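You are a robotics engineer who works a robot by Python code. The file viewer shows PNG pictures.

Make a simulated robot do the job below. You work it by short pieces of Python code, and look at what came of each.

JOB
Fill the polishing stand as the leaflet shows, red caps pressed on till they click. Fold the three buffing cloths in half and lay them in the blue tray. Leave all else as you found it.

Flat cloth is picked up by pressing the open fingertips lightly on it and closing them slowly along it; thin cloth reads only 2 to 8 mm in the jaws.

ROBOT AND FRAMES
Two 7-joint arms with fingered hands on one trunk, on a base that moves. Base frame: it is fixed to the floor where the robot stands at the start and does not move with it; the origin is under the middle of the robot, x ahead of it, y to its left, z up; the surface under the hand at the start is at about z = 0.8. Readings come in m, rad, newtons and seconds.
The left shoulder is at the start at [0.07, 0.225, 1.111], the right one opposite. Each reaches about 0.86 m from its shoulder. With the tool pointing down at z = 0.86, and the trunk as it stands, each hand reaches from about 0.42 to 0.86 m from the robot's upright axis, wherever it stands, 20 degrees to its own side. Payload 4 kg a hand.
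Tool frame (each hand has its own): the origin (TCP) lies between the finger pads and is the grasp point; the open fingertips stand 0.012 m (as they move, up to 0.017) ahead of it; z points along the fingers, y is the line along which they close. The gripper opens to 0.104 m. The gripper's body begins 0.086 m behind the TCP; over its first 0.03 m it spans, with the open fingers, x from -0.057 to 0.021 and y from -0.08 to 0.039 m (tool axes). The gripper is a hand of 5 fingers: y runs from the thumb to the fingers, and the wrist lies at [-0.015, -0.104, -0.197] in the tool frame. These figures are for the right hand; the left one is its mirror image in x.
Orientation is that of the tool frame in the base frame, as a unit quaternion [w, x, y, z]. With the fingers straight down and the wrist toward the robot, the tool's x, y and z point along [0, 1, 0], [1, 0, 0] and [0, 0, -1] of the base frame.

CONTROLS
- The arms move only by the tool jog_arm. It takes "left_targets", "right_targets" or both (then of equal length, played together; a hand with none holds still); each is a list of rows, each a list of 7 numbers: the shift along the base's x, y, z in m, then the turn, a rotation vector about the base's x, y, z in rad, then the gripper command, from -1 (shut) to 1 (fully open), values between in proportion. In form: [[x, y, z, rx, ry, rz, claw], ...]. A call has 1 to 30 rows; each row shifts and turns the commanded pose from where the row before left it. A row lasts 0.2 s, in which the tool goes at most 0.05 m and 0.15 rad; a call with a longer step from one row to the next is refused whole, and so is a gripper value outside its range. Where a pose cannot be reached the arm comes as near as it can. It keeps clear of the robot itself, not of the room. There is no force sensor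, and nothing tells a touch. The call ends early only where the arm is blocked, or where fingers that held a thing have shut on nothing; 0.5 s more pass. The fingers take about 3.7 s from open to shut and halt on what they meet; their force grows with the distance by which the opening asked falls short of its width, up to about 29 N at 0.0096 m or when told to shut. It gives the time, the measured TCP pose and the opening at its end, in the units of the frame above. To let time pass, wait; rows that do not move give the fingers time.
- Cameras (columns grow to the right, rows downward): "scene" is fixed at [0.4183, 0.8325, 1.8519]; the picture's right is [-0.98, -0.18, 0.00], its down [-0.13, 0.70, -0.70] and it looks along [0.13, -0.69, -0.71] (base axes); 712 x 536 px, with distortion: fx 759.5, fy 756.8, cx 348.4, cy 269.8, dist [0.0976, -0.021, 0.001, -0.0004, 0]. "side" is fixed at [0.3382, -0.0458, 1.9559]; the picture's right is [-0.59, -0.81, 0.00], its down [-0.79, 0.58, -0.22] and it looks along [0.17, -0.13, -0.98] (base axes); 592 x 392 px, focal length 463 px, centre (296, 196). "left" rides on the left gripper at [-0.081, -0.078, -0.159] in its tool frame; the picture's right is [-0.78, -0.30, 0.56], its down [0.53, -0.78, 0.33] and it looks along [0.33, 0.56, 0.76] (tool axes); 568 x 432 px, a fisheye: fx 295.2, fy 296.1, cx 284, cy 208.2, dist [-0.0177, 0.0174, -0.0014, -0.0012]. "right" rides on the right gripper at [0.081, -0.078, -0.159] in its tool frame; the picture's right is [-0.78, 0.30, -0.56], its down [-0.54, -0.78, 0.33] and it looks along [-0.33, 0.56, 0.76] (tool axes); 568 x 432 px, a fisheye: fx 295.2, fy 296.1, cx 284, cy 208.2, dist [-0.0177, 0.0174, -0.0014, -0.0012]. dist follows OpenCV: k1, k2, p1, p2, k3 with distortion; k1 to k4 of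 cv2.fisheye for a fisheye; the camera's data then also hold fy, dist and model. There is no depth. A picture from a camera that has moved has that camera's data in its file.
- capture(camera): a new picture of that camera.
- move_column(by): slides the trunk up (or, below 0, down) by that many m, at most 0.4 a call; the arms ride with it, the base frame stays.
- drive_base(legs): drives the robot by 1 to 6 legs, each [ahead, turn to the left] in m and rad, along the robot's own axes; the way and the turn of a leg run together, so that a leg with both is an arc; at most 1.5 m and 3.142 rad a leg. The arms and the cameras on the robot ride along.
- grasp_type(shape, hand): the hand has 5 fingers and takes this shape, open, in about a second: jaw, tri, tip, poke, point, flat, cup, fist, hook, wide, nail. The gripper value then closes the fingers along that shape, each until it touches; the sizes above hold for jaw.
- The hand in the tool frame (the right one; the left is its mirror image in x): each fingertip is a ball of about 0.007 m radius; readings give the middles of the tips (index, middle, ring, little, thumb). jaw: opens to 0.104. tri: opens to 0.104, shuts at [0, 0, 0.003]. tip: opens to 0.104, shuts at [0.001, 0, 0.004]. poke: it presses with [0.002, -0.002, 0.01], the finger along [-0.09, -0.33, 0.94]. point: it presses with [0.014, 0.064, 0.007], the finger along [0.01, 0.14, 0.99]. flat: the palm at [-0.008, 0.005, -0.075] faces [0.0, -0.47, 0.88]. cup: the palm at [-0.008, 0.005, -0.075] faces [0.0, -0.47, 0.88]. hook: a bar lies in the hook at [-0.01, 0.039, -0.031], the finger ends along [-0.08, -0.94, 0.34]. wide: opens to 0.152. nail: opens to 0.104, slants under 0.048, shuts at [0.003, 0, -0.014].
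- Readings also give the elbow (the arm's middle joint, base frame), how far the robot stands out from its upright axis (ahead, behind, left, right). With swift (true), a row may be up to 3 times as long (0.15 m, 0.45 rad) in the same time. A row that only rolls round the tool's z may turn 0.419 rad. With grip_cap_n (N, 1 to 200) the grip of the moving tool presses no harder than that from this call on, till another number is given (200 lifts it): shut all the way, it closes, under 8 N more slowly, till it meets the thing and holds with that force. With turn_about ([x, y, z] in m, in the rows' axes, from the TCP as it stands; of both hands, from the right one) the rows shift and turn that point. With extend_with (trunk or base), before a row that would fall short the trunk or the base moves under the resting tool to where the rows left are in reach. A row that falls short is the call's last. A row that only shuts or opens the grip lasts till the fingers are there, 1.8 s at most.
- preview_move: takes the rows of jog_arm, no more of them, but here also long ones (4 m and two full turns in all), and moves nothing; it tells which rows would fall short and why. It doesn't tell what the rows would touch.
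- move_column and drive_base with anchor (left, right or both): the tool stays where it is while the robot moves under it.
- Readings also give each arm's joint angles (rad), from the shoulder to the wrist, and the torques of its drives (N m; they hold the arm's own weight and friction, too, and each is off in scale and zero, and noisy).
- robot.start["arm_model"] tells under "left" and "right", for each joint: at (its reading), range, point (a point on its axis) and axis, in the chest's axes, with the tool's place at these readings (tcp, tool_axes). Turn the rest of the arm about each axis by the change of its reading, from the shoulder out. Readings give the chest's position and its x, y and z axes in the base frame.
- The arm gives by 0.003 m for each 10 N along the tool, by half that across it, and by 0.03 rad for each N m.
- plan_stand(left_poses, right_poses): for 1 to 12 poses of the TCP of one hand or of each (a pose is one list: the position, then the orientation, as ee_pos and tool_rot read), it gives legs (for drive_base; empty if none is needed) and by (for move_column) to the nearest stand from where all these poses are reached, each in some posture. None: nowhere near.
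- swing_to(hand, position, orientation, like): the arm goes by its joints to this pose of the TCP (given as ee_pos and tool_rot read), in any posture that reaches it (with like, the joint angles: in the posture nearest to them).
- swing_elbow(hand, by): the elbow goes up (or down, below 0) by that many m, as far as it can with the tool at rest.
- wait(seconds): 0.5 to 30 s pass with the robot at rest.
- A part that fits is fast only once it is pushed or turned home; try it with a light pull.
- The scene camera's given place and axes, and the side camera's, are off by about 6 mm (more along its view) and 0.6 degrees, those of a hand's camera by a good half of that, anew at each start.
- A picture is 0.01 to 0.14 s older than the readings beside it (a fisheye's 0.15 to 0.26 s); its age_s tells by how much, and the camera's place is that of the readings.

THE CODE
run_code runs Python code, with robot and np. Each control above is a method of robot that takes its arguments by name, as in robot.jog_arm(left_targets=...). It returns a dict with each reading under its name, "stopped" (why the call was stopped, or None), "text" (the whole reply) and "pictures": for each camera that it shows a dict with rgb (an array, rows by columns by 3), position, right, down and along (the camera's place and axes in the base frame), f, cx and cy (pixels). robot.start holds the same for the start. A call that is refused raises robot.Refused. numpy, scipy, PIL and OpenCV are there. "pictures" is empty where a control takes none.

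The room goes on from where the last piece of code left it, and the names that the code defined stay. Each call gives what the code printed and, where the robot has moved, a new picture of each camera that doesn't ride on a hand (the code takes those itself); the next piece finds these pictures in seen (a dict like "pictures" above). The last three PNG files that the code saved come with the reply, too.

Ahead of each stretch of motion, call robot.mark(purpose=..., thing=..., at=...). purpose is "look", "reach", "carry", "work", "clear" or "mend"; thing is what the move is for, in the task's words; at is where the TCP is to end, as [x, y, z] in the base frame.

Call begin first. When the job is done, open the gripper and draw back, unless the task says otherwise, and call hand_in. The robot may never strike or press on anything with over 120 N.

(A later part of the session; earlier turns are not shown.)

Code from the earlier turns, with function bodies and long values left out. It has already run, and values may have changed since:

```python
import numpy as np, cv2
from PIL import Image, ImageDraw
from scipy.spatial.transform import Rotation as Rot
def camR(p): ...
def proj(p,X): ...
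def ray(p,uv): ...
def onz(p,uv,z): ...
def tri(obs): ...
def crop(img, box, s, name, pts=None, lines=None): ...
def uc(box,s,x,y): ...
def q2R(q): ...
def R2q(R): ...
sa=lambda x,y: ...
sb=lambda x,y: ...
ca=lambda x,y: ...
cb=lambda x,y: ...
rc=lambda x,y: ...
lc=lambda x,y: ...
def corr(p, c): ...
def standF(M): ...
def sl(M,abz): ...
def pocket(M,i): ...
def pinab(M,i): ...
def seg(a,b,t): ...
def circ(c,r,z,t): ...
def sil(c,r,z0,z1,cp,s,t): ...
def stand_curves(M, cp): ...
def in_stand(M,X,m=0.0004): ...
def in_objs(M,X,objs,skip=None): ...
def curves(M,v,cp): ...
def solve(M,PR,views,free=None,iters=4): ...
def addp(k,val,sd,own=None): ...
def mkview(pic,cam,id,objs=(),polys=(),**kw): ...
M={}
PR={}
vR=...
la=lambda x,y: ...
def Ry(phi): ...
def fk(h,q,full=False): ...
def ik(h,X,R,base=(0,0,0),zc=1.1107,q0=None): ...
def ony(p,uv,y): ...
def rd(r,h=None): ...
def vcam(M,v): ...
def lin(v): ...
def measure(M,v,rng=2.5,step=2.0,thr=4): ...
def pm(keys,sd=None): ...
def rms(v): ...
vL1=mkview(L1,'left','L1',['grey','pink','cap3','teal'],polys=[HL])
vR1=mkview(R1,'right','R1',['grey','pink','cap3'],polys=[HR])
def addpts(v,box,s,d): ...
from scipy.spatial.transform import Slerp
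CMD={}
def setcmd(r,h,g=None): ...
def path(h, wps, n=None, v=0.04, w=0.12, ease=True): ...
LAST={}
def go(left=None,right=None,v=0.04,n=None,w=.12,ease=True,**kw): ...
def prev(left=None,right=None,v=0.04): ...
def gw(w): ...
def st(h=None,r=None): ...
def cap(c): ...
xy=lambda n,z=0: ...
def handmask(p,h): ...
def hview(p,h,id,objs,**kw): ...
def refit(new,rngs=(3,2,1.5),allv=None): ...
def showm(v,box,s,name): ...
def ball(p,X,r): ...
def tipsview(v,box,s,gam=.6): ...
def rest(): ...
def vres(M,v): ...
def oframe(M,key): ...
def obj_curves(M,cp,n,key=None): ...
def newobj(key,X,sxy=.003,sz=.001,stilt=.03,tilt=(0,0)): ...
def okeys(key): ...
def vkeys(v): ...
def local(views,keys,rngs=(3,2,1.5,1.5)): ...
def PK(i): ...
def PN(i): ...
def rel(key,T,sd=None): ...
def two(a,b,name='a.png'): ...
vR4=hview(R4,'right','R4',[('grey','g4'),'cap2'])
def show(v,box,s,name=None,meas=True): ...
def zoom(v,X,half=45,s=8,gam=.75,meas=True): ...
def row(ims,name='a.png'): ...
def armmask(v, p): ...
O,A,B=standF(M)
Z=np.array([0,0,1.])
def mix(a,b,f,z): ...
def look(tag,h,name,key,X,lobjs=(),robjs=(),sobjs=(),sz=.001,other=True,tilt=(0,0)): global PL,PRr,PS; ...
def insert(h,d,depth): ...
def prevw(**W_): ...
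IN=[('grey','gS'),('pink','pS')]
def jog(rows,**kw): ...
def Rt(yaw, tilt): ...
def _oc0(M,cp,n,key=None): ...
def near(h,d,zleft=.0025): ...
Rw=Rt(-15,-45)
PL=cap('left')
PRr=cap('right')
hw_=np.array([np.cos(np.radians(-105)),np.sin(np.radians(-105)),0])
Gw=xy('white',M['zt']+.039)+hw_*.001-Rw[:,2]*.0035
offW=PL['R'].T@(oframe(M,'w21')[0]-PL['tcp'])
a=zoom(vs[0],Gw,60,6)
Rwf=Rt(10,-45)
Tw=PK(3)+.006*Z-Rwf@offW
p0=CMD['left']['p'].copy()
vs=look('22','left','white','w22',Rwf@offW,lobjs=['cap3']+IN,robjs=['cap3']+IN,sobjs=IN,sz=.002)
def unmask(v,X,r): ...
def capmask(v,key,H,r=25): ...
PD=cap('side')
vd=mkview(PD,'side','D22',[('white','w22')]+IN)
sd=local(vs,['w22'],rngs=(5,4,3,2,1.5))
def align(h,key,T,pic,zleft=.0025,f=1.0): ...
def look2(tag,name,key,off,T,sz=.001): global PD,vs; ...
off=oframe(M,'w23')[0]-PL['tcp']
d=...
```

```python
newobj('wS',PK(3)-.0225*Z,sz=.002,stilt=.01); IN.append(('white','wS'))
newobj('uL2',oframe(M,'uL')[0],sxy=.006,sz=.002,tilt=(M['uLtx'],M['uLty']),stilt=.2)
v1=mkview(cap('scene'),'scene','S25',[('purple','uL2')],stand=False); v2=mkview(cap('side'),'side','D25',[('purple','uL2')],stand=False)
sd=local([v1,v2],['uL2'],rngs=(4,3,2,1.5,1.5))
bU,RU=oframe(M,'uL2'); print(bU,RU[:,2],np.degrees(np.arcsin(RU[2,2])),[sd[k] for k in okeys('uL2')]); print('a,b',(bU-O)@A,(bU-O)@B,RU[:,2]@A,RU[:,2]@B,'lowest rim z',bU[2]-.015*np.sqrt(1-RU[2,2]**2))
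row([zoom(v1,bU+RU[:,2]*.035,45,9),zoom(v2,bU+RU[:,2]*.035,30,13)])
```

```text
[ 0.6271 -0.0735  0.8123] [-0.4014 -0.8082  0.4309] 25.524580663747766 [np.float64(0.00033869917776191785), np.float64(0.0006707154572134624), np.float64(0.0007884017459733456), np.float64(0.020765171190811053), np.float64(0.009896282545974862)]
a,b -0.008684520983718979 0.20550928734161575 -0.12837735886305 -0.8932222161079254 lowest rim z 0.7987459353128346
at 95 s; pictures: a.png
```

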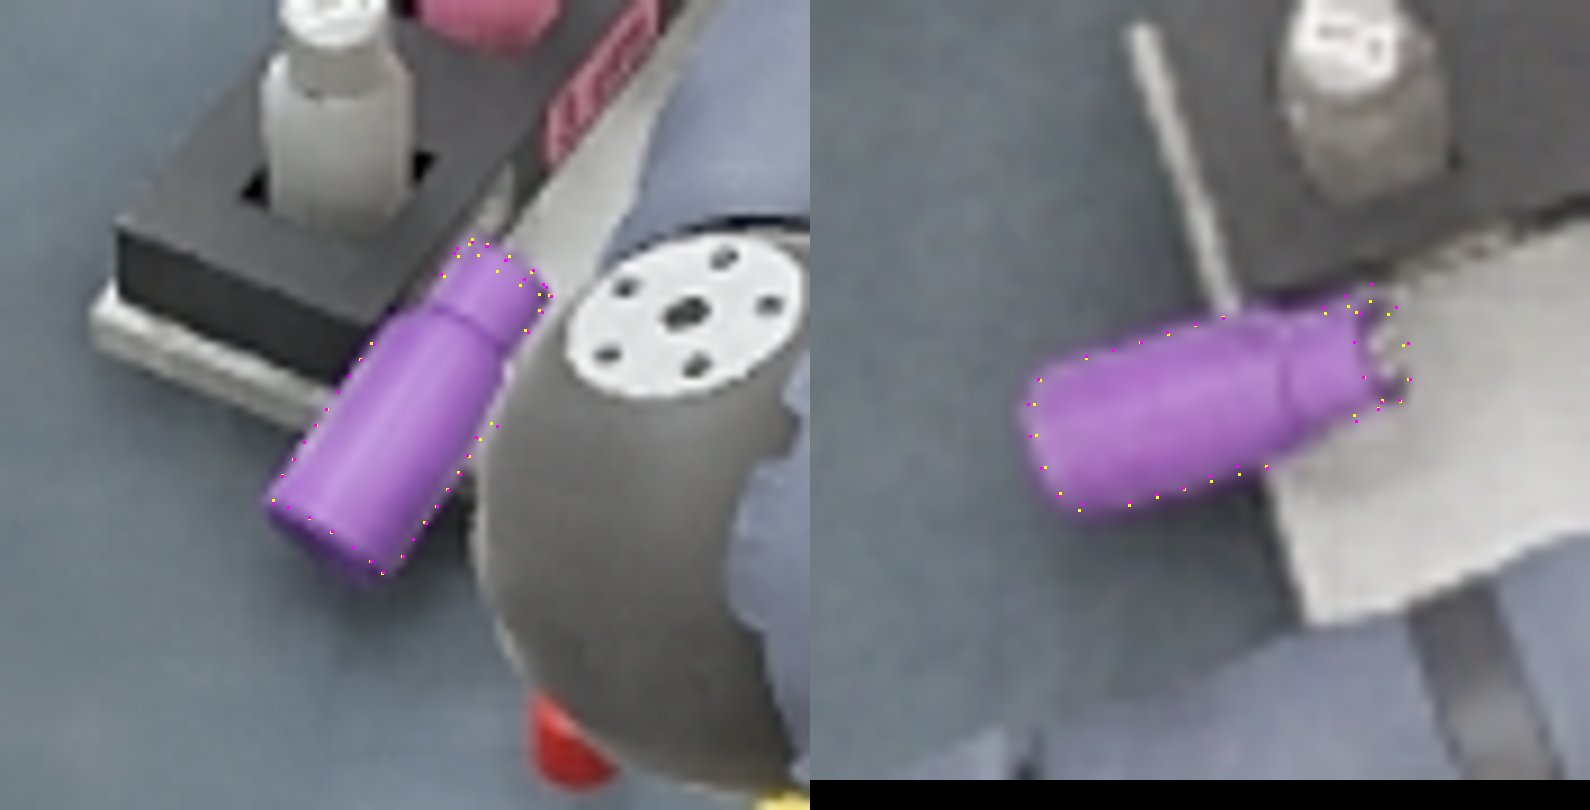

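```python
el_=np.radians(21.5); uh=np.array([-0.405,-0.914,0]); uh/=np.linalg.norm(uh); uU=uh*np.cos(el_)+Z*np.sin(el_); bU=np.array([.6273,-.0728,.8142])
yawU=np.degrees(np.arctan2(uh[1],uh[0]))+90; Ru=Rt(yawU,8); Gu=bU+uU*.021-.0015*Z-Ru[:,2]*.0035; print(yawU,Gu,(Gu-O)@A,(Gu-O)@B)
p0=CMD['left']['p'].copy(); Rc=CMD['left']['R']
W_=[(p0-Rc[:,2]*.035+.015*Z,None,None),(np.array([.555,-.25,.935]),Rt(0,-28),None),(np.array([.60,-.11,.925]),Rt(-20,3),None),(Gu+.06*Z,Ru,None)]
prevw(left=W_+[(Gu,None,None),(Gu+.03*Z,None,None),(Gu+.06*B+.02*Z,Rt(yawU,-54),None),(Gu+.06*B,None,None)])
robot.mark(purpose='clear',thing='white bottle',at=W_[0][0].tolist())
jog({'left':[[0,0,-.0006,0,0,0,gw(.048)]]})
robot.mark(purpose='mend',thing='purple bottle',at=Gu.tolist())
go(left=W_,v=.035)
rest(); st('left'); PL=cap('left'); PRr=cap('right')
newobj('uL3',bU,sxy=.004,sz=.0005,tilt=np.cross(Z,uh)[:2]*(np.pi/2-el_),stilt=.03)
vl=hview(PL,'left','L26',[('purple','uL3'),'cap2','cap1']+IN); vr=hview(PRr,'right','R26',['cap3']+IN); armmask(vr,PL)
sd=local([vl],['uL3']); b3,R3_=oframe(M,'uL3'); print(b3,R3_[:,2],np.degrees(np.arcsin(R3_[2,2])))
sd=local([vr,vl],['wS']); rel('wS',PK(3))
row([zoom(vl,b3+R3_[:,2]*.03,80,6)])
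```

```text
-23.89847787236127 [ 0.6192 -0.0911  0.8239] -0.010732862145271412 0.18633659785889353
every row is in reach
left fingertips at the last pose, as now bent (base frame): [[0.65, -0.049, 0.829], [0.656, -0.04, 0.814], [0.661, 0.03, 0.842], [0.665, 0.04, 0.835], [0.619, -0.029, 0.822]]
left [ 0.6197 -0.0917  0.8838] err mm [ 0.5 -0.6 -0.1] yaw -23.8 roterr [-0.005  0.003  0.002] w 0.0481 q [ 1.53  0.61 -1.6   1.99  0.87 -1.48  1.29] el [0.543, 0.25, 1.093]
t 100.8 stopped None chest z 1.1049
[ 0.6266 -0.0718  0.814 ] [-0.3784 -0.853   0.3596] 21.07491181242088
wS base [ 0.5791 -0.3427  0.8147] minus target: a 0.56 b -0.51 z -22.50 mm axis a,b deg [0.2 0.1] sd
at 101 s; pictures: scene, side, a.png
```

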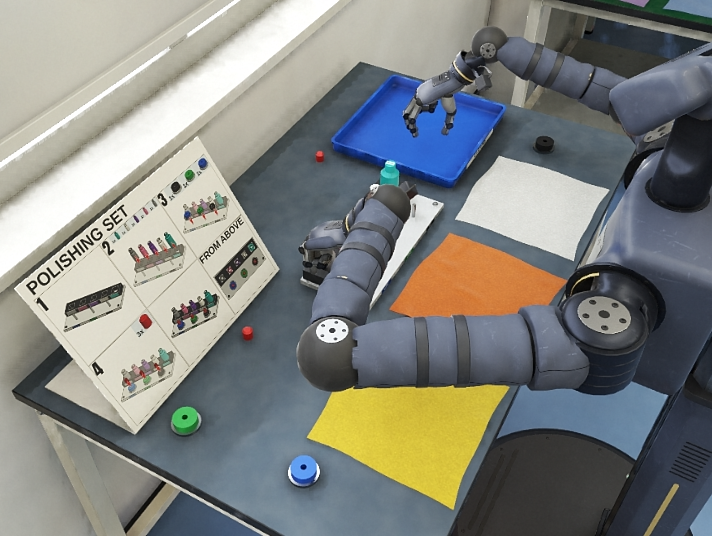

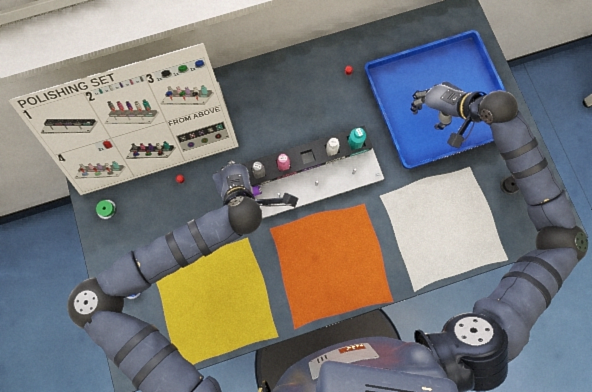

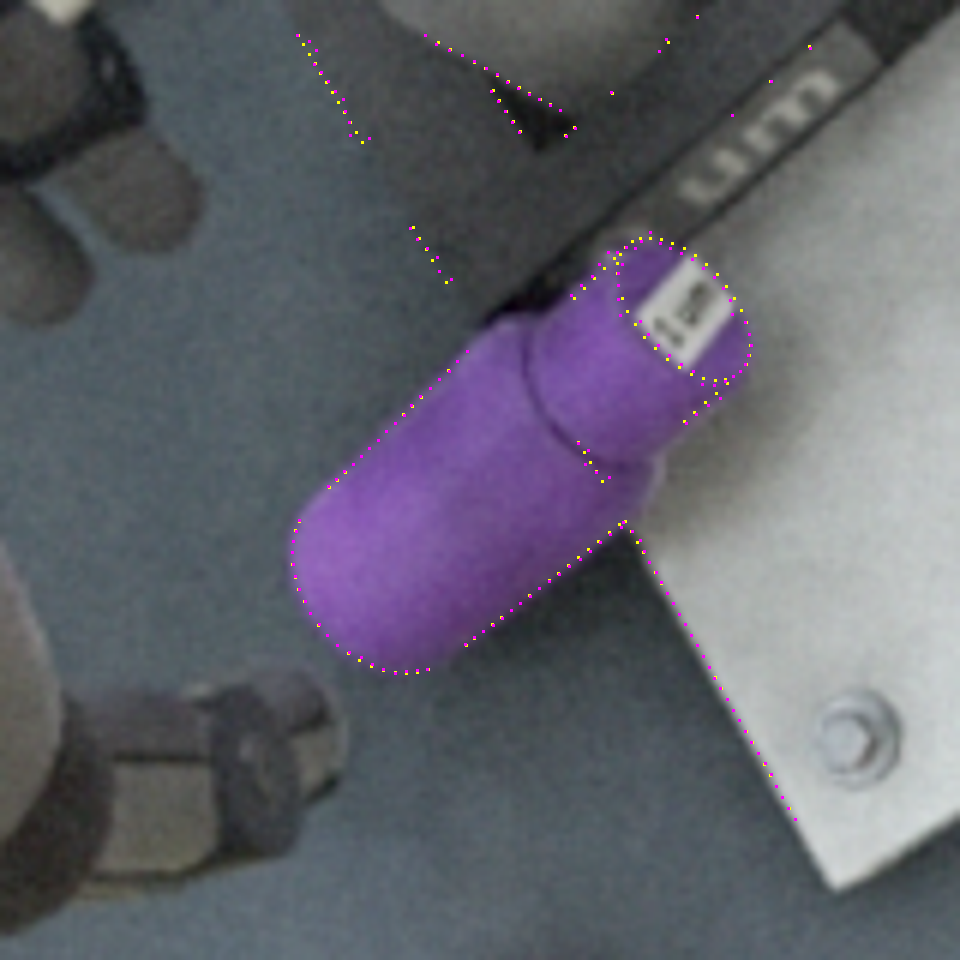

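```python
bU=b3.copy(); uU=R3_[:,2].copy(); Ru=Rt(-20.5,8); Gu=bU+uU*.019-.0015*Z-Ru[:,2]*.0035; print((Gu-O)@A,(Gu-O)@B,Gu[2])
go(left=[(Gu+.02*Z,Ru,None),(Gu,None,gw(.044))],v=.015); st('left')
jog({'left':[[0,0,0,0,0,0,-1]]},grip_cap_n=14); st('left'); print(np.array(LAST['left_fingertips'])[[0,1,4]])
offU=Ru.T@(bU-Gu); axU=Ru.T@uU
ax=np.cross(uU,Z); ang=np.arccos(uU[2]); dR=Rot.from_rotvec(ax/np.linalg.norm(ax)*(ang-np.radians(7))).as_matrix(); Ruf=dR@Ru; print(Ruf,Ruf@axU)
SP=sl(M,[-.022,.25,M['zt']])[0]; Tu=SP+.012*Z-Ruf@offU; print(SP,Tu)
s3=Slerp([0,1],Rot.from_matrix([Ru,Ruf])); p0=CMD['left']['p'].copy()
go(left=[(p0+.008*Z+.006*B-.002*A,s3(.05).as_matrix(),None),(mix(p0,Tu,.6,.84),s3(.55).as_matrix(),None),(Tu,Ruf,None)],v=.012,w=.1)
u_=Ruf@axU; ax=np.cross(Z,u_)
vs=look('27','left','purple','u27',Ruf@offU,lobjs=['cap1','cap2']+IN,sobjs=IN,other=False,sz=.003,tilt=ax[:2])
PD=cap('side'); vd=mkview(PD,'side','D27',[('purple','u27')]+IN); armmask(vd,PL); capmask(vd,'u27',.072,7); capmask(vs[0],'u27',.072,30); vs.append(vd)
for k in('u27tx','u27ty'): PR[k]=(M[k],.1)
sd=local(vs,['u27'],rngs=(5,4,3,2,1.5)); rel('u27',SP,sd); print(PL['tips'][[0,1,4]])
row([zoom(vs[0],SP+.05*Z,70,5),zoom(vs[1],SP+.04*Z+.02*B,50,7),zoom(vd,SP+.04*Z,25,12)])
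```

```text
-0.011543230071701998 0.18887729970212538 0.8227596755927464
left [ 0.6197 -0.0887  0.8223] err mm [ 0.5 -0.3 -0.5] yaw -20.5 roterr [-0.003  0.006  0.001] w 0.0443 q [ 1.42  0.59 -1.68  1.95  0.72 -1.44  1.4 ] el [0.541, 0.244, 1.064]
t 102.4 stopped None chest z 1.109
left [ 0.6197 -0.0886  0.8221] err mm [ 0.5 -0.2 -0.7] yaw -20.5 roterr [-0.003  0.006  0.001] w 0.0259 q [ 1.42  0.59 -1.68  1.95  0.72 -1.44  1.39] el [0.541, 0.244, 1.064]
t 104.3 stopped None chest z 1.109
[[-0.0085  0.0192  0.003 ]
 [ 0.0087  0.0205  0.0038]
 [-0.001  -0.0201  0.0035]]
[[ 0.1844  0.9239 -0.3354]
 [ 0.5615 -0.3791 -0.7356]
 [-0.8067 -0.0527 -0.5886]] [-0.0494 -0.1114  0.9925]
[ 0.6284 -0.0271  0.8002] [ 0.6281 -0.0279  0.8324]
left [ 0.6288 -0.0279  0.8322] err mm [ 0.7 -0.  -0.2] yaw -22.4 roterr [-0.003  0.002 -0.002] w 0.0259 q [ 1.06  1.16 -1.47  1.85  1.85 -0.28  0.55] el [0.44, 0.413, 1.037]
t 107.8 stopped None chest z 1.1078
u27 base [ 0.6287 -0.0286  0.8152] minus target: a 0.77 b -1.28 z 14.97 mm axis a,b deg [-1.4 -3. ] sd [np.float64(0.28), np.float64(0.5), np.float64(0.37), np.float64(6.19), np.float64(4.21)]
[[-0.0095  0.0184  0.0024]
 [ 0.0087  0.0205  0.0038]
 [ 0.0002 -0.0202  0.0038]]
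at 108 s; pictures: scene, side, a.png
```

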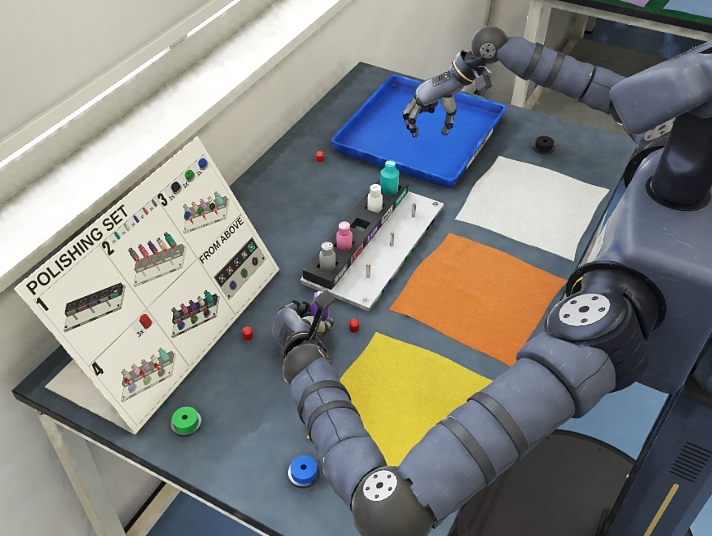

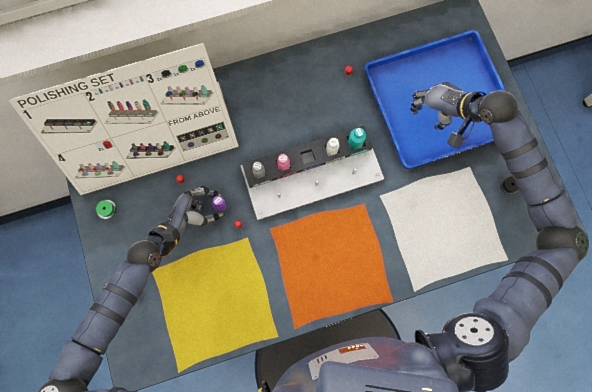

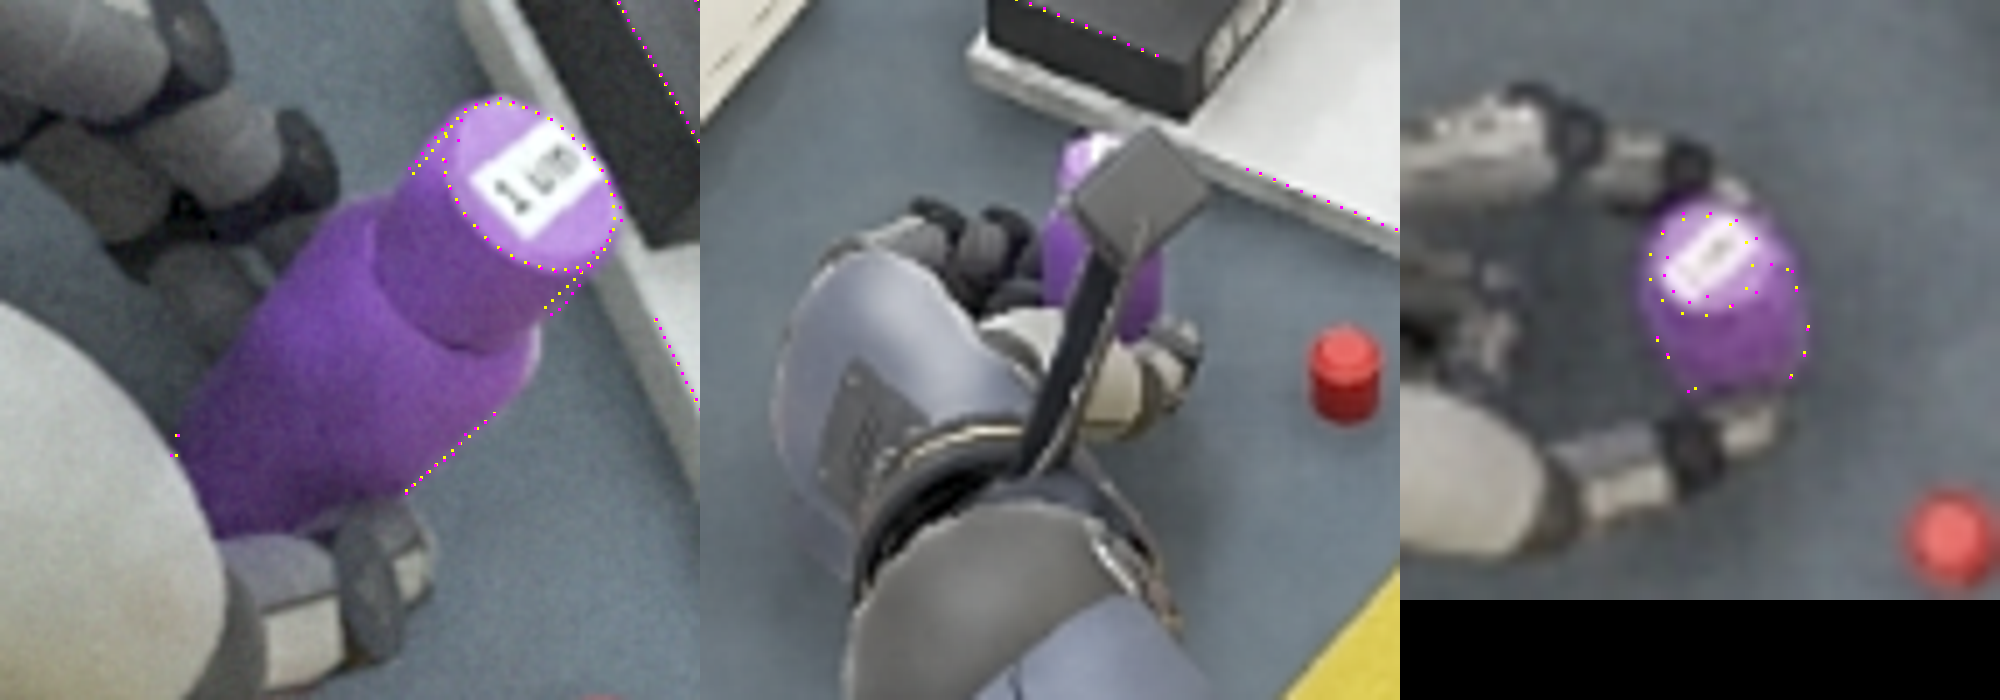

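```python
p0=CMD['left']['p'].copy(); Rn=CMD['left']['R']@Rot.from_euler('y',2.5,degrees=True).as_matrix()
go(left=[(p0-.0132*Z,Rn,None)],v=.004); st('left')
robot.mark(purpose='clear',thing='purple bottle',at=xy('blue',.88).tolist())
jog({'left':[[0,0,0,0,0,0,gw(.03)],[0,0,0,0,0,0,gw(.05)]]}); st('left')
p0=CMD['left']['p'].copy()
Rb=Ry(-100); Gb=xy('blue',M['zt']+.0165)
W_=[(p0-Rn[:,2]*.045+.004*Z,None,None),(mix(p0,Gb,.45,.885),Rt(-55,-25),gw(.064)),(Gb+.06*Z,Rb,None)]
prevw(left=W_+[(Gb,None,None)])
PL=cap('left'); row([crop(PL['rgb'],(180,120,400,360),4,None)])
```

```text
left [ 0.6288 -0.0285  0.8198] err mm [ 0.7 -0.6  0.6] yaw -22.4 roterr [-0.006  0.006 -0.001] w 0.0262 q [ 1.13  1.14 -1.57  1.85  1.76 -0.26  0.63] el [0.447, 0.409, 1.041]
t 108.9 stopped None chest z 1.1071
left [ 0.629  -0.0284  0.819 ] err mm [ 0.9 -0.5 -0.2] yaw -22.4 roterr [-0.004  0.004 -0.   ] w 0.0497 q [ 1.13  1.14 -1.57  1.85  1.76 -0.26  0.63] el [0.447, 0.409, 1.041]
t 110.6 stopped None chest z 1.1071
every row is in reach
left fingertips at the last pose, as now bent (base frame): [[0.576, 0.23, 0.812], [0.593, 0.226, 0.812], [0.616, 0.261, 0.872], [0.627, 0.261, 0.878], [0.596, 0.292, 0.814]]
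at 111 s; pictures: scene, side, a.png
```

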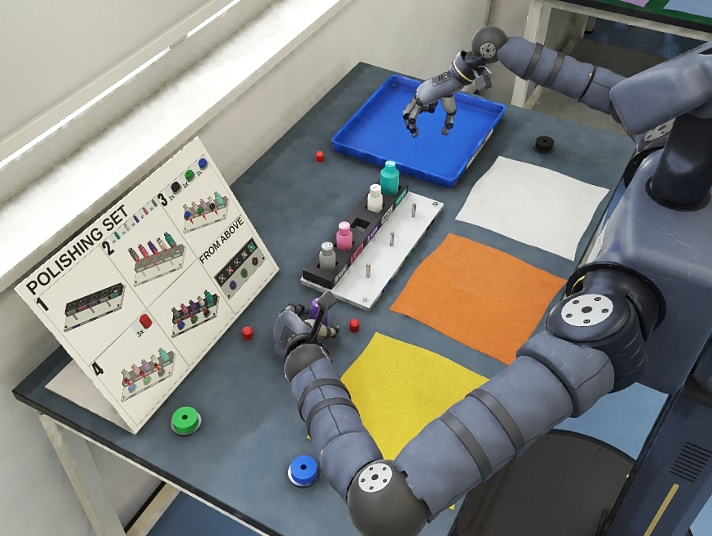

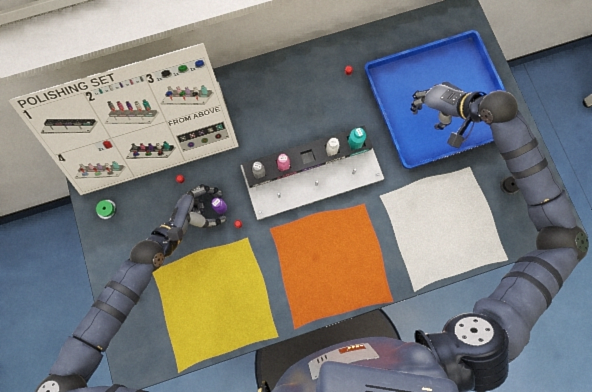

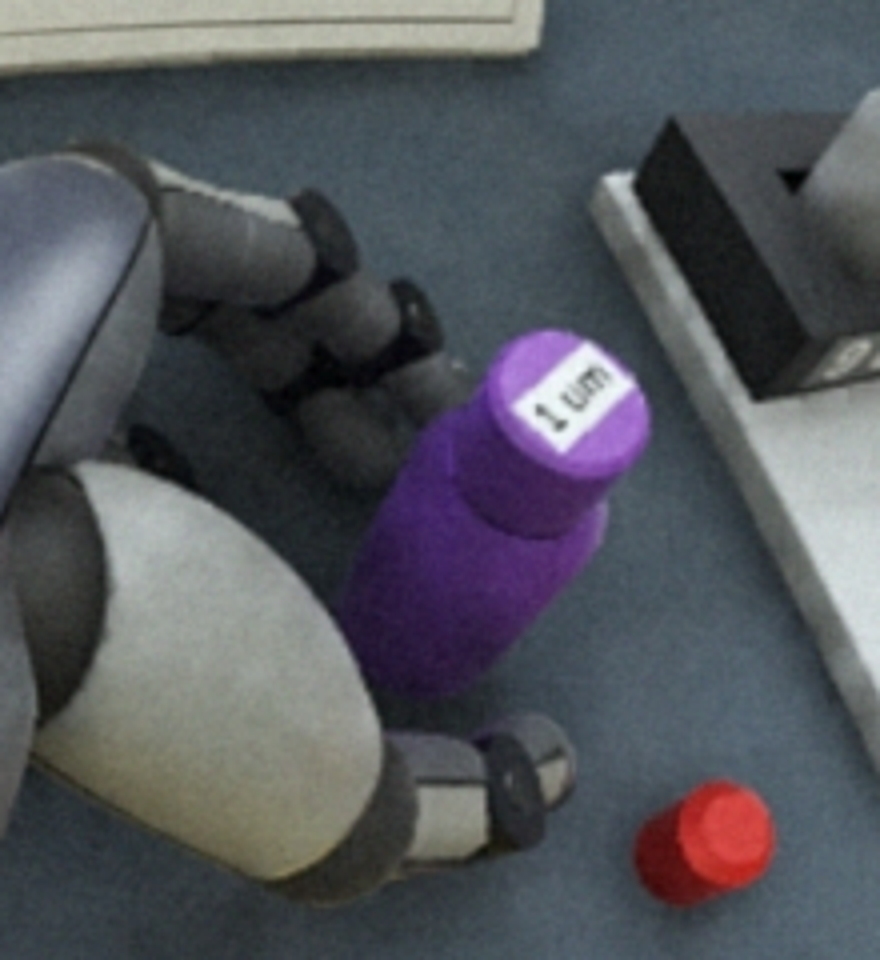

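```python
newobj('uT',SP,sxy=.004,sz=.0002,stilt=.002)
vl=hview(PL,'left','L28',[('purple','uT'),'cap2','cap1']+IN); capmask(vl,'uT',.072,30); local([vl],['uT'],rngs=(4,3,2,1.5)); rel('uT',SP)
Gp=oframe(M,'uT')[0]*[1,1,0]+(M['zt']+.0435)*Z
pr=CMD['right']['p'].copy()
Wr_=[(np.array([.46,-.44,.905]),None,None),(np.array([.55,-.16,.915]),None,None),(Gp+.055*Z,Ry(10),gw(.05))]
prevw(right=Wr_+[(Gp,None,None)])
robot.mark(purpose='mend',thing='purple bottle',at=Gp.tolist())
go(left=W_,right=Wr_,v=.04)
rest(); st(); PL=cap('left'); PRr=cap('right')
vr=hview(PRr,'right','R29',[('purple','uT'),'cap1','cap2']+IN); armmask(vr,PL); local([vr],['uT']); rel('uT',SP); pm(vkeys(vr))
newobj('b29',xy('blue',M['zt']),sxy=.004,sz=.0002,stilt=.002); vl=hview(PL,'left','L29',[('blue','b29'),'cap1','cap2'],stand=False); armmask(vl,PRr); local([vl],['b29']); rel('b29',xy('blue',M['zt']))
row([zoom(vr,Gp,70,5),zoom(vl,xy('blue',.81),50,7)])
```

```text
uT base [ 0.628  -0.0271  0.8004] minus target: a -0.44 b -0.09 z 0.13 mm axis a,b deg [0.1 0.1] sd 
every row is in reach
right fingertips at the last pose, as now bent (base frame): [[0.658, -0.012, 0.84], [0.661, -0.03, 0.84], [0.626, -0.052, 0.899], [0.627, -0.063, 0.906], [0.596, -0.032, 0.841]]
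left [0.5902 0.2588 0.8767] err mm [ 0.4 -0.8 -0. ] yaw -99.8 roterr [-0.002  0.002  0.004] w 0.0624 q [ 1.11  1.59 -1.22  1.74  2.2  -1.3  -1.39] el [0.341, 0.485, 1.109]
right [ 0.6282 -0.026   0.8987] err mm [ 0.2  1.1 -0. ] yaw 9.9 roterr [-0.     0.006 -0.002] w 0.0497 q [ 1.21 -0.05 -1.2   1.52  0.66 -1.51  0.86] el [0.381, -0.314, 1.0]
t 115.4 stopped None chest z 1.1084
uT base [ 0.6278 -0.0277  0.8002] minus target: a -0.41 b -0.77 z -0.02 mm axis a,b deg [0.  0.1] sd 
R29_0=0.0002 R29_1=0.0004 R29_2=0.0009 R29_3=0.0003 R29_4=0.0003 R29_5=0.0001
b29 base [0.5899 0.2596 0.8002] minus target: a 0.06 b -0.03 z -0.05 mm axis a,b deg [ 0. -0.] sd
at 115 s; pictures: scene, side, a.png
```

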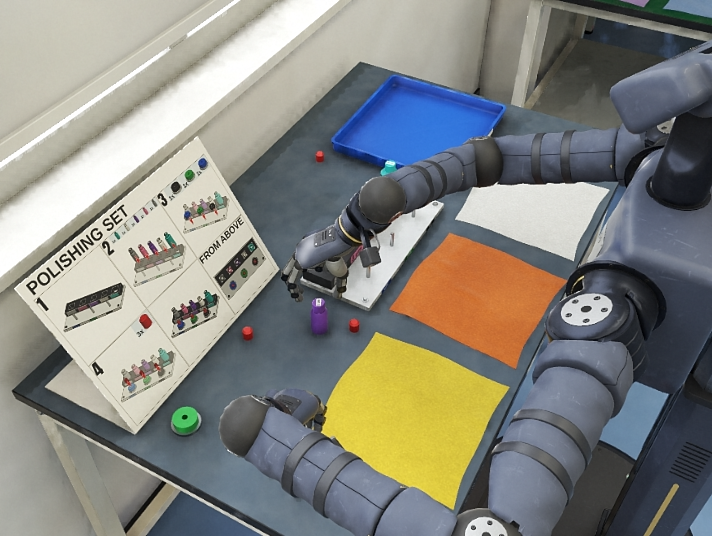

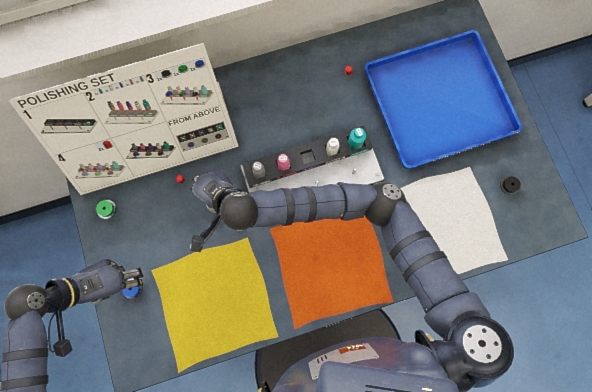

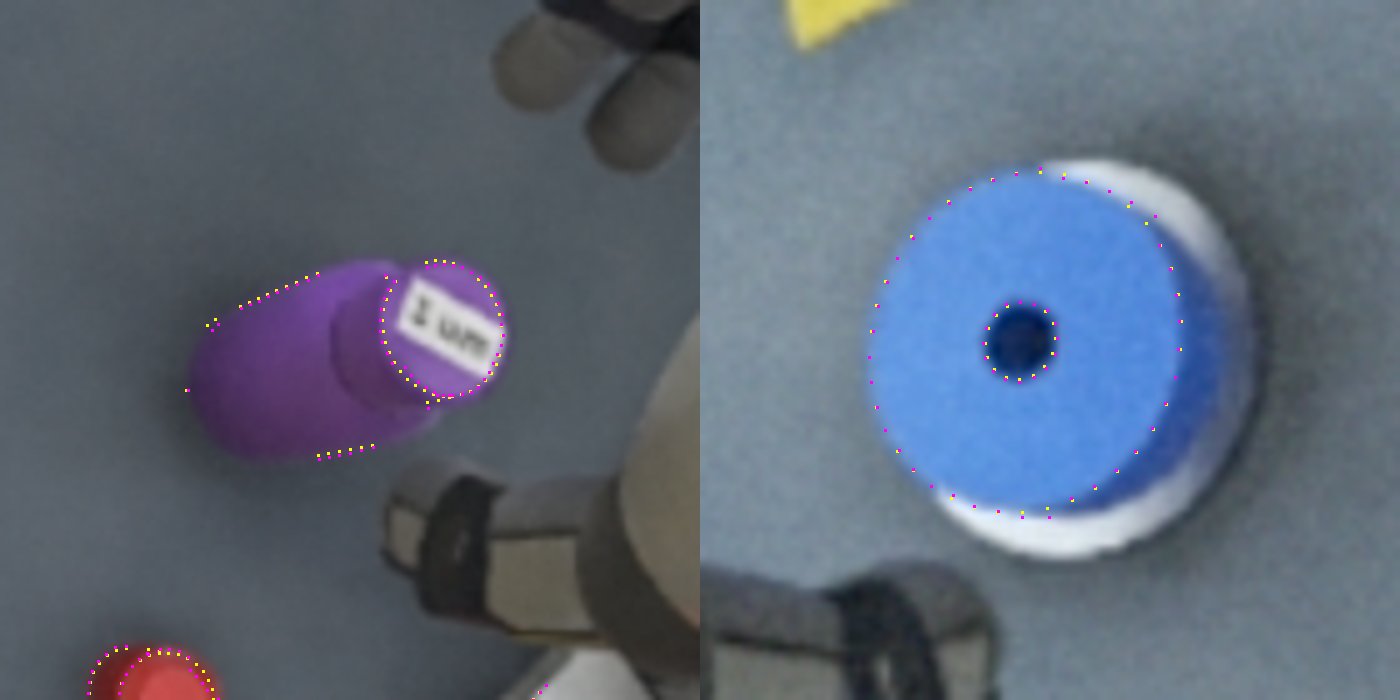

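```python
Gp=oframe(M,'uT')[0]*[1,1,0]+(M['zt']+.0435)*Z-[0,.0005,0]
go(right=[(Gp,None,gw(.046))],v=.02)
jog({'right':[[0,0,0,0,0,0,-1]]},grip_cap_n=12)
vs=look('30','right','purple','u30',np.array([0,0,-.0435]),robjs=['cap1','cap2'],other=False,sz=.0003); print(PRr['tips'][[0,1,4]])
M['u30z']=0; PR['u30z']=(0,.0003); capmask(vs[0],'u30',.072,14)
sd=local(vs[:1],['u30']); rel('u30',oframe(M,'uT')[0],sd); offP=PRr['R'].T@(oframe(M,'u30')[0]-PRr['tcp']); print(offP)
T=PK(2)+.005*Z-Ry(-5)@offP
robot.mark(purpose='carry',thing='purple bottle',at=(T-.028*Z).tolist())
p0=CMD['right']['p'].copy()
go(right=[(p0+.02*Z,None,None),(sl(M,[-.03,.17,.905])[0],Ry(5),None),(sl(M,[-.025,.03,.908])[0],Ry(-4),None),(T+.012*Z-.004*A,Ry(-5),None),(T,None,None)],v=.021)
vs=look('31','right','purple','u31',Ry(-5)@offP,lobjs=IN,robjs=IN,sobjs=IN,sz=.001); vs=[vs[0],vs[2]]
sd=local(vs,['u31']); d=rel('u31',PK(2),sd)
row([zoom(vs[0],PK(2)+.02*Z,60,6),zoom(vs[1],PK(2)+.02*Z,35,8)])
```

```text
right [ 0.628  -0.0273  0.8434] err mm [ 0.2  0.9 -0.3] yaw 9.9 roterr [-0.     0.006 -0.002] w 0.0235 q [ 1.2  -0.01 -1.35  1.5   0.66 -1.37  0.94] el [0.375, -0.326, 0.991]
t 118.8 stopped None chest z 1.1071
[[ 0.0089  0.0174  0.0046]
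 [-0.0093  0.0187  0.0036]
 [ 0.0008 -0.019   0.0025]]
u30 base [ 0.6277 -0.0278  0.8003] minus target: a -0.04 b -0.08 z 0.04 mm axis a,b deg [ 0.2 -0.1] sd [np.float64(0.92), np.float64(0.53), np.float64(0.3), np.float64(8.85), np.float64(12.43)]
[-0.0004 -0.0001  0.0431]
right [ 0.5994 -0.2791  0.8854] err mm [0.2 1.  0. ] yaw -4.9 roterr [0.    0.006 0.001] w 0.0232 q [ 1.17  0.57 -1.14  1.83  0.8  -1.44  0.87] el [0.276, -0.49, 1.004]
t 123.4 stopped None chest z 1.1076
u31 base [ 0.5986 -0.2787  0.8421] minus target: a -0.97 b 1.58 z 4.88 mm axis a,b deg [ 2.4 -1.3] sd [np.float64(0.22), np.float64(0.24), np.float64(0.57), np.float64(9.68), np.float64(4.83)]
at 123 s; pictures: scene, side, a.png
```

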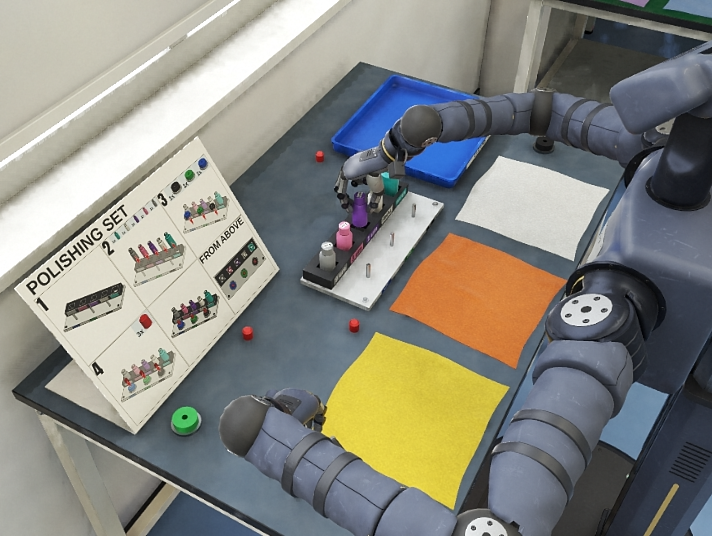

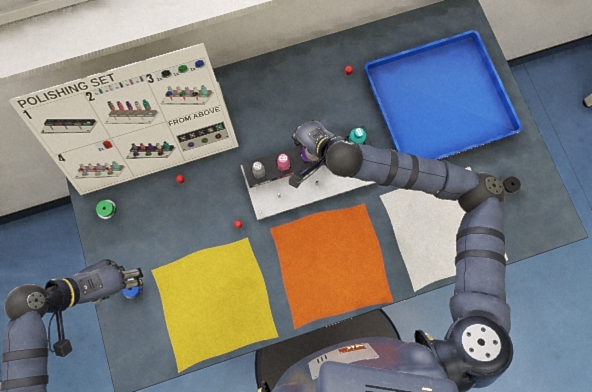

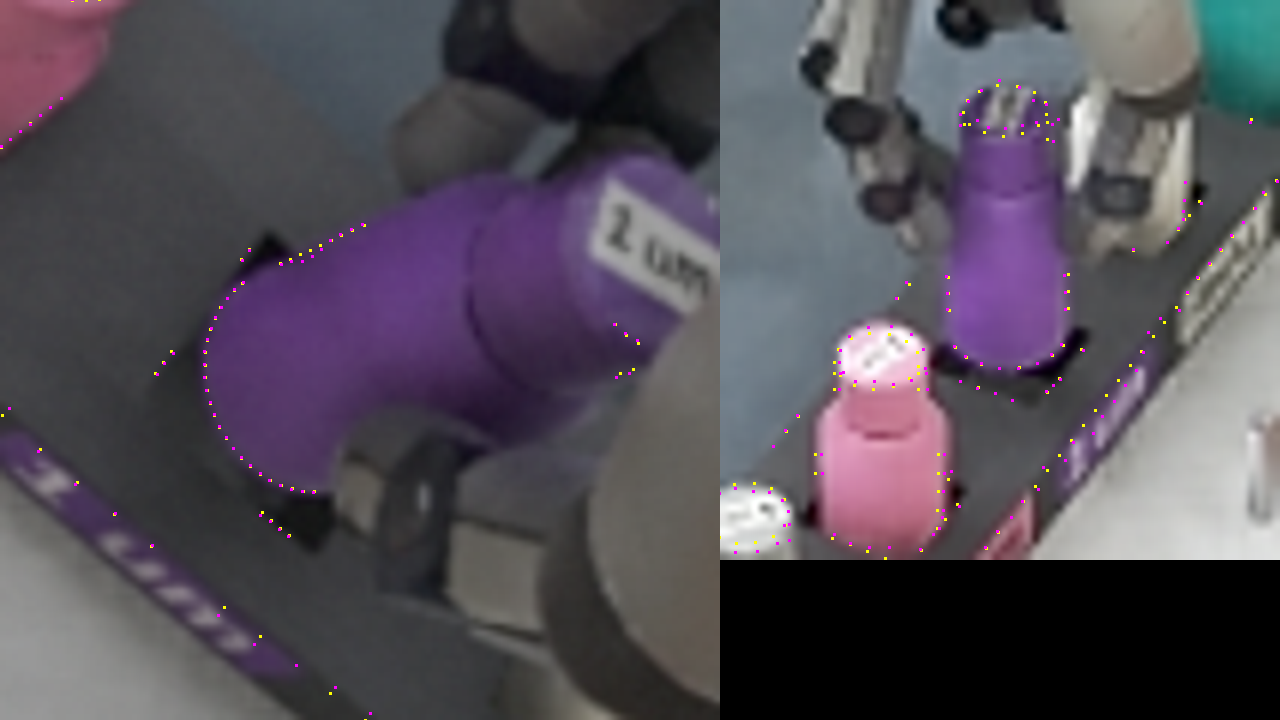

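```python
off=align('right','u31',PK(2),PRr,f=.7)
def lookR(tag,name,key,off,T,sz=.001):
    global vs
    vs=look(tag,'right',name,key,off,lobjs=IN,robjs=IN,sobjs=IN,sz=sz); vs=[vs[0],vs[2]]
    sd=local(vs,[key]); return rel(key,T,sd)
d=lookR('32','purple','u32',off,PK(2),sz=.0005); off=oframe(M,'u32')[0]-PRr['tcp']
if np.linalg.norm(d[:2])<.0015:
    insert('right',d,.0222)
    d=lookR('33','purple','u33',off,PK(2),sz=.003)
row([zoom(vs[0],PK(2)+.01*Z,60,6),zoom(vs[1],PK(2)+.02*Z,35,8)])
```

```text
right [ 0.5989 -0.2795  0.8831] err mm [0.3 1.3 0.1] yaw -5.0 roterr [ 0.001  0.008 -0.001] w 0.0232 q [ 1.17  0.58 -1.15  1.85  0.76 -1.43  0.88] el [0.274, -0.491, 1.002]
t 124.3 stopped None chest z 1.1076
u32 base [ 0.5993 -0.28    0.8396] minus target: a 0.08 b 0.55 z 2.38 mm axis a,b deg [ 0.8 -0.5] sd [np.float64(0.21), np.float64(0.26), np.float64(0.4), np.float64(8.22), np.float64(4.64)]
right [ 0.5986 -0.28    0.8582] err mm [ 0.3  1.3 -0.2] yaw -5.0 roterr [ 0.001  0.008 -0.001] w 0.0216 q [ 1.12  0.58 -1.17  1.84  0.72 -1.39  0.88] el [0.269, -0.49, 0.99]
t 126.3 stopped None chest z 1.1076
u33 base [ 0.5995 -0.2819  0.8131] minus target: a 0.94 b -1.22 z -24.16 mm axis a,b deg [-0.   0.4] sd [np.float64(1.18), np.float64(1.06), np.float64(1.05), np.float64(18.67), np.float64(13.95)]
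at 126 s; pictures: scene, side, a.png
```

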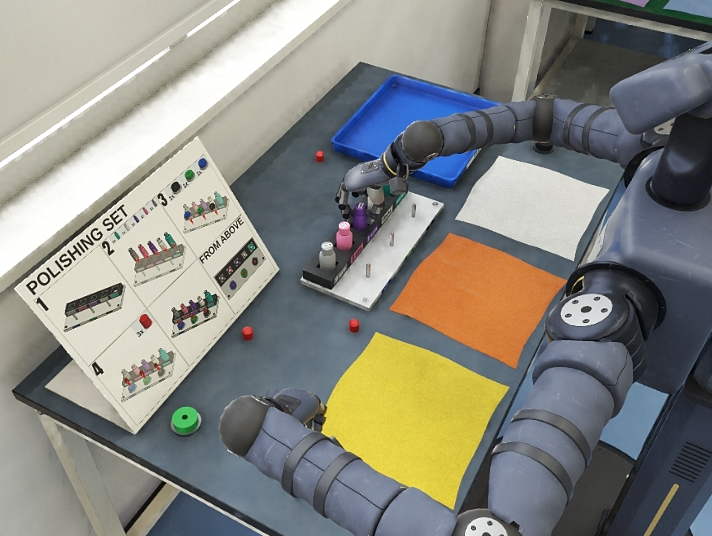

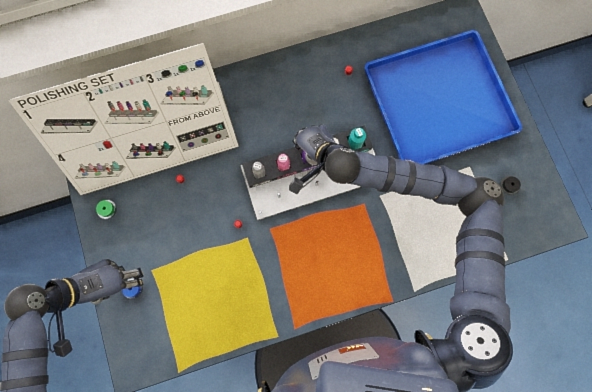

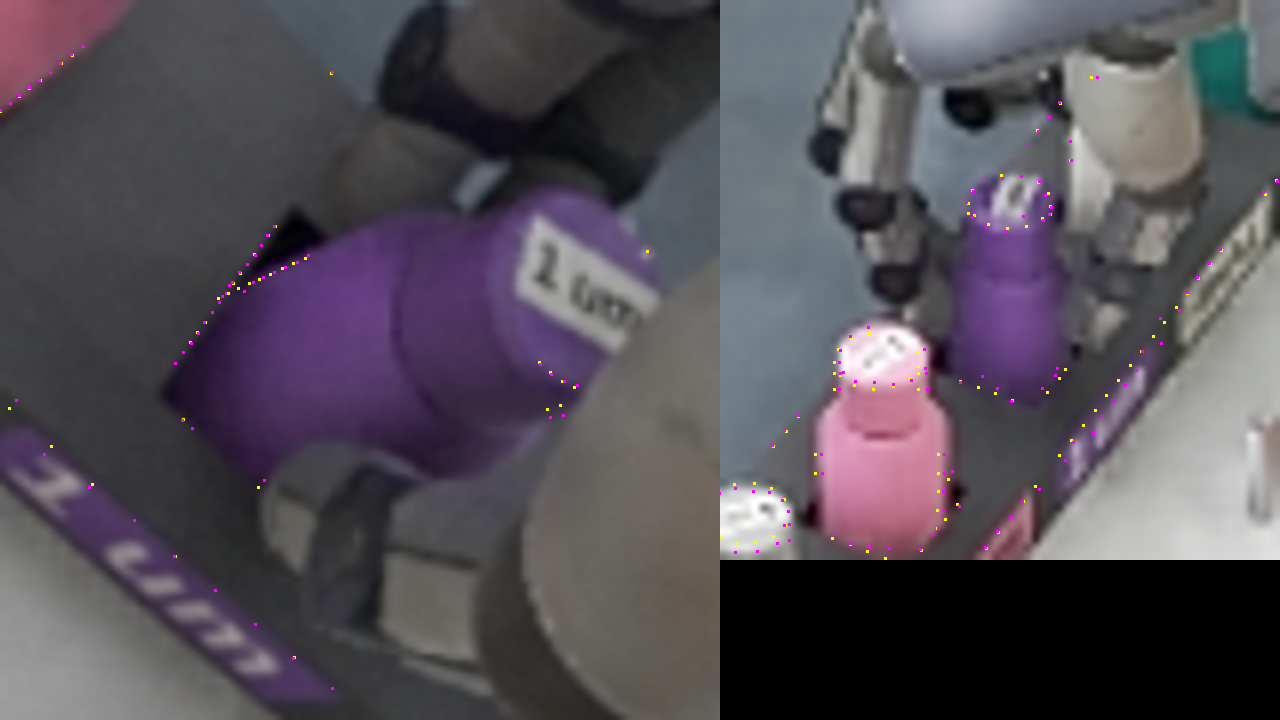

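```python
newobj('uS',PK(2)-.0225*Z,sz=.002,stilt=.01); IN.append(('purple','uS'))
def pinlines(p,i):
    c=PN(i); zp=M['zt']+M['hp']; t=np.linspace(0,2*np.pi,30); r=M['pinr']
    return [proj(p,circ(c,r,c[2],t)),proj(p,circ(c,r,zp,t))]
def pinzoom(v,i,half=17,s=11):
    p=vcam(M,v); u=proj(p,PN(i)-.015*Z)[0]; box=tuple(int(x) for x in(u[0]-half,u[1]-half*1.3,u[0]+half,u[1]+half*1.3))
    return crop(v['pic']['rgb'],box,s,None,lines=pinlines(p,i))
def grid(rows,name='a.png'):
    W_=max(sum(a.width for a in r_) for r_ in rows); H_=sum(max(a.height for a in r_) for r_ in rows); im=Image.new('RGB',(W_,H_)); y=0
    for r_ in rows:
        x=0
        for a in r_: im.paste(a,(x,y)); x+=a.width
        y+=max(a.height for a in r_)
    im.save(name)
grid([[pinzoom(vR,0),pinzoom(vR,1),pinzoom(vR,2),pinzoom(vR1,1),pinzoom(vR1,2)],[pinzoom(vL1,0),pinzoom(vL1,1),pinzoom(vL1,2),pinzoom(vR4,0),pinzoom(vs[0],1)]])
```

```text
at 126 s; pictures: a.png
```

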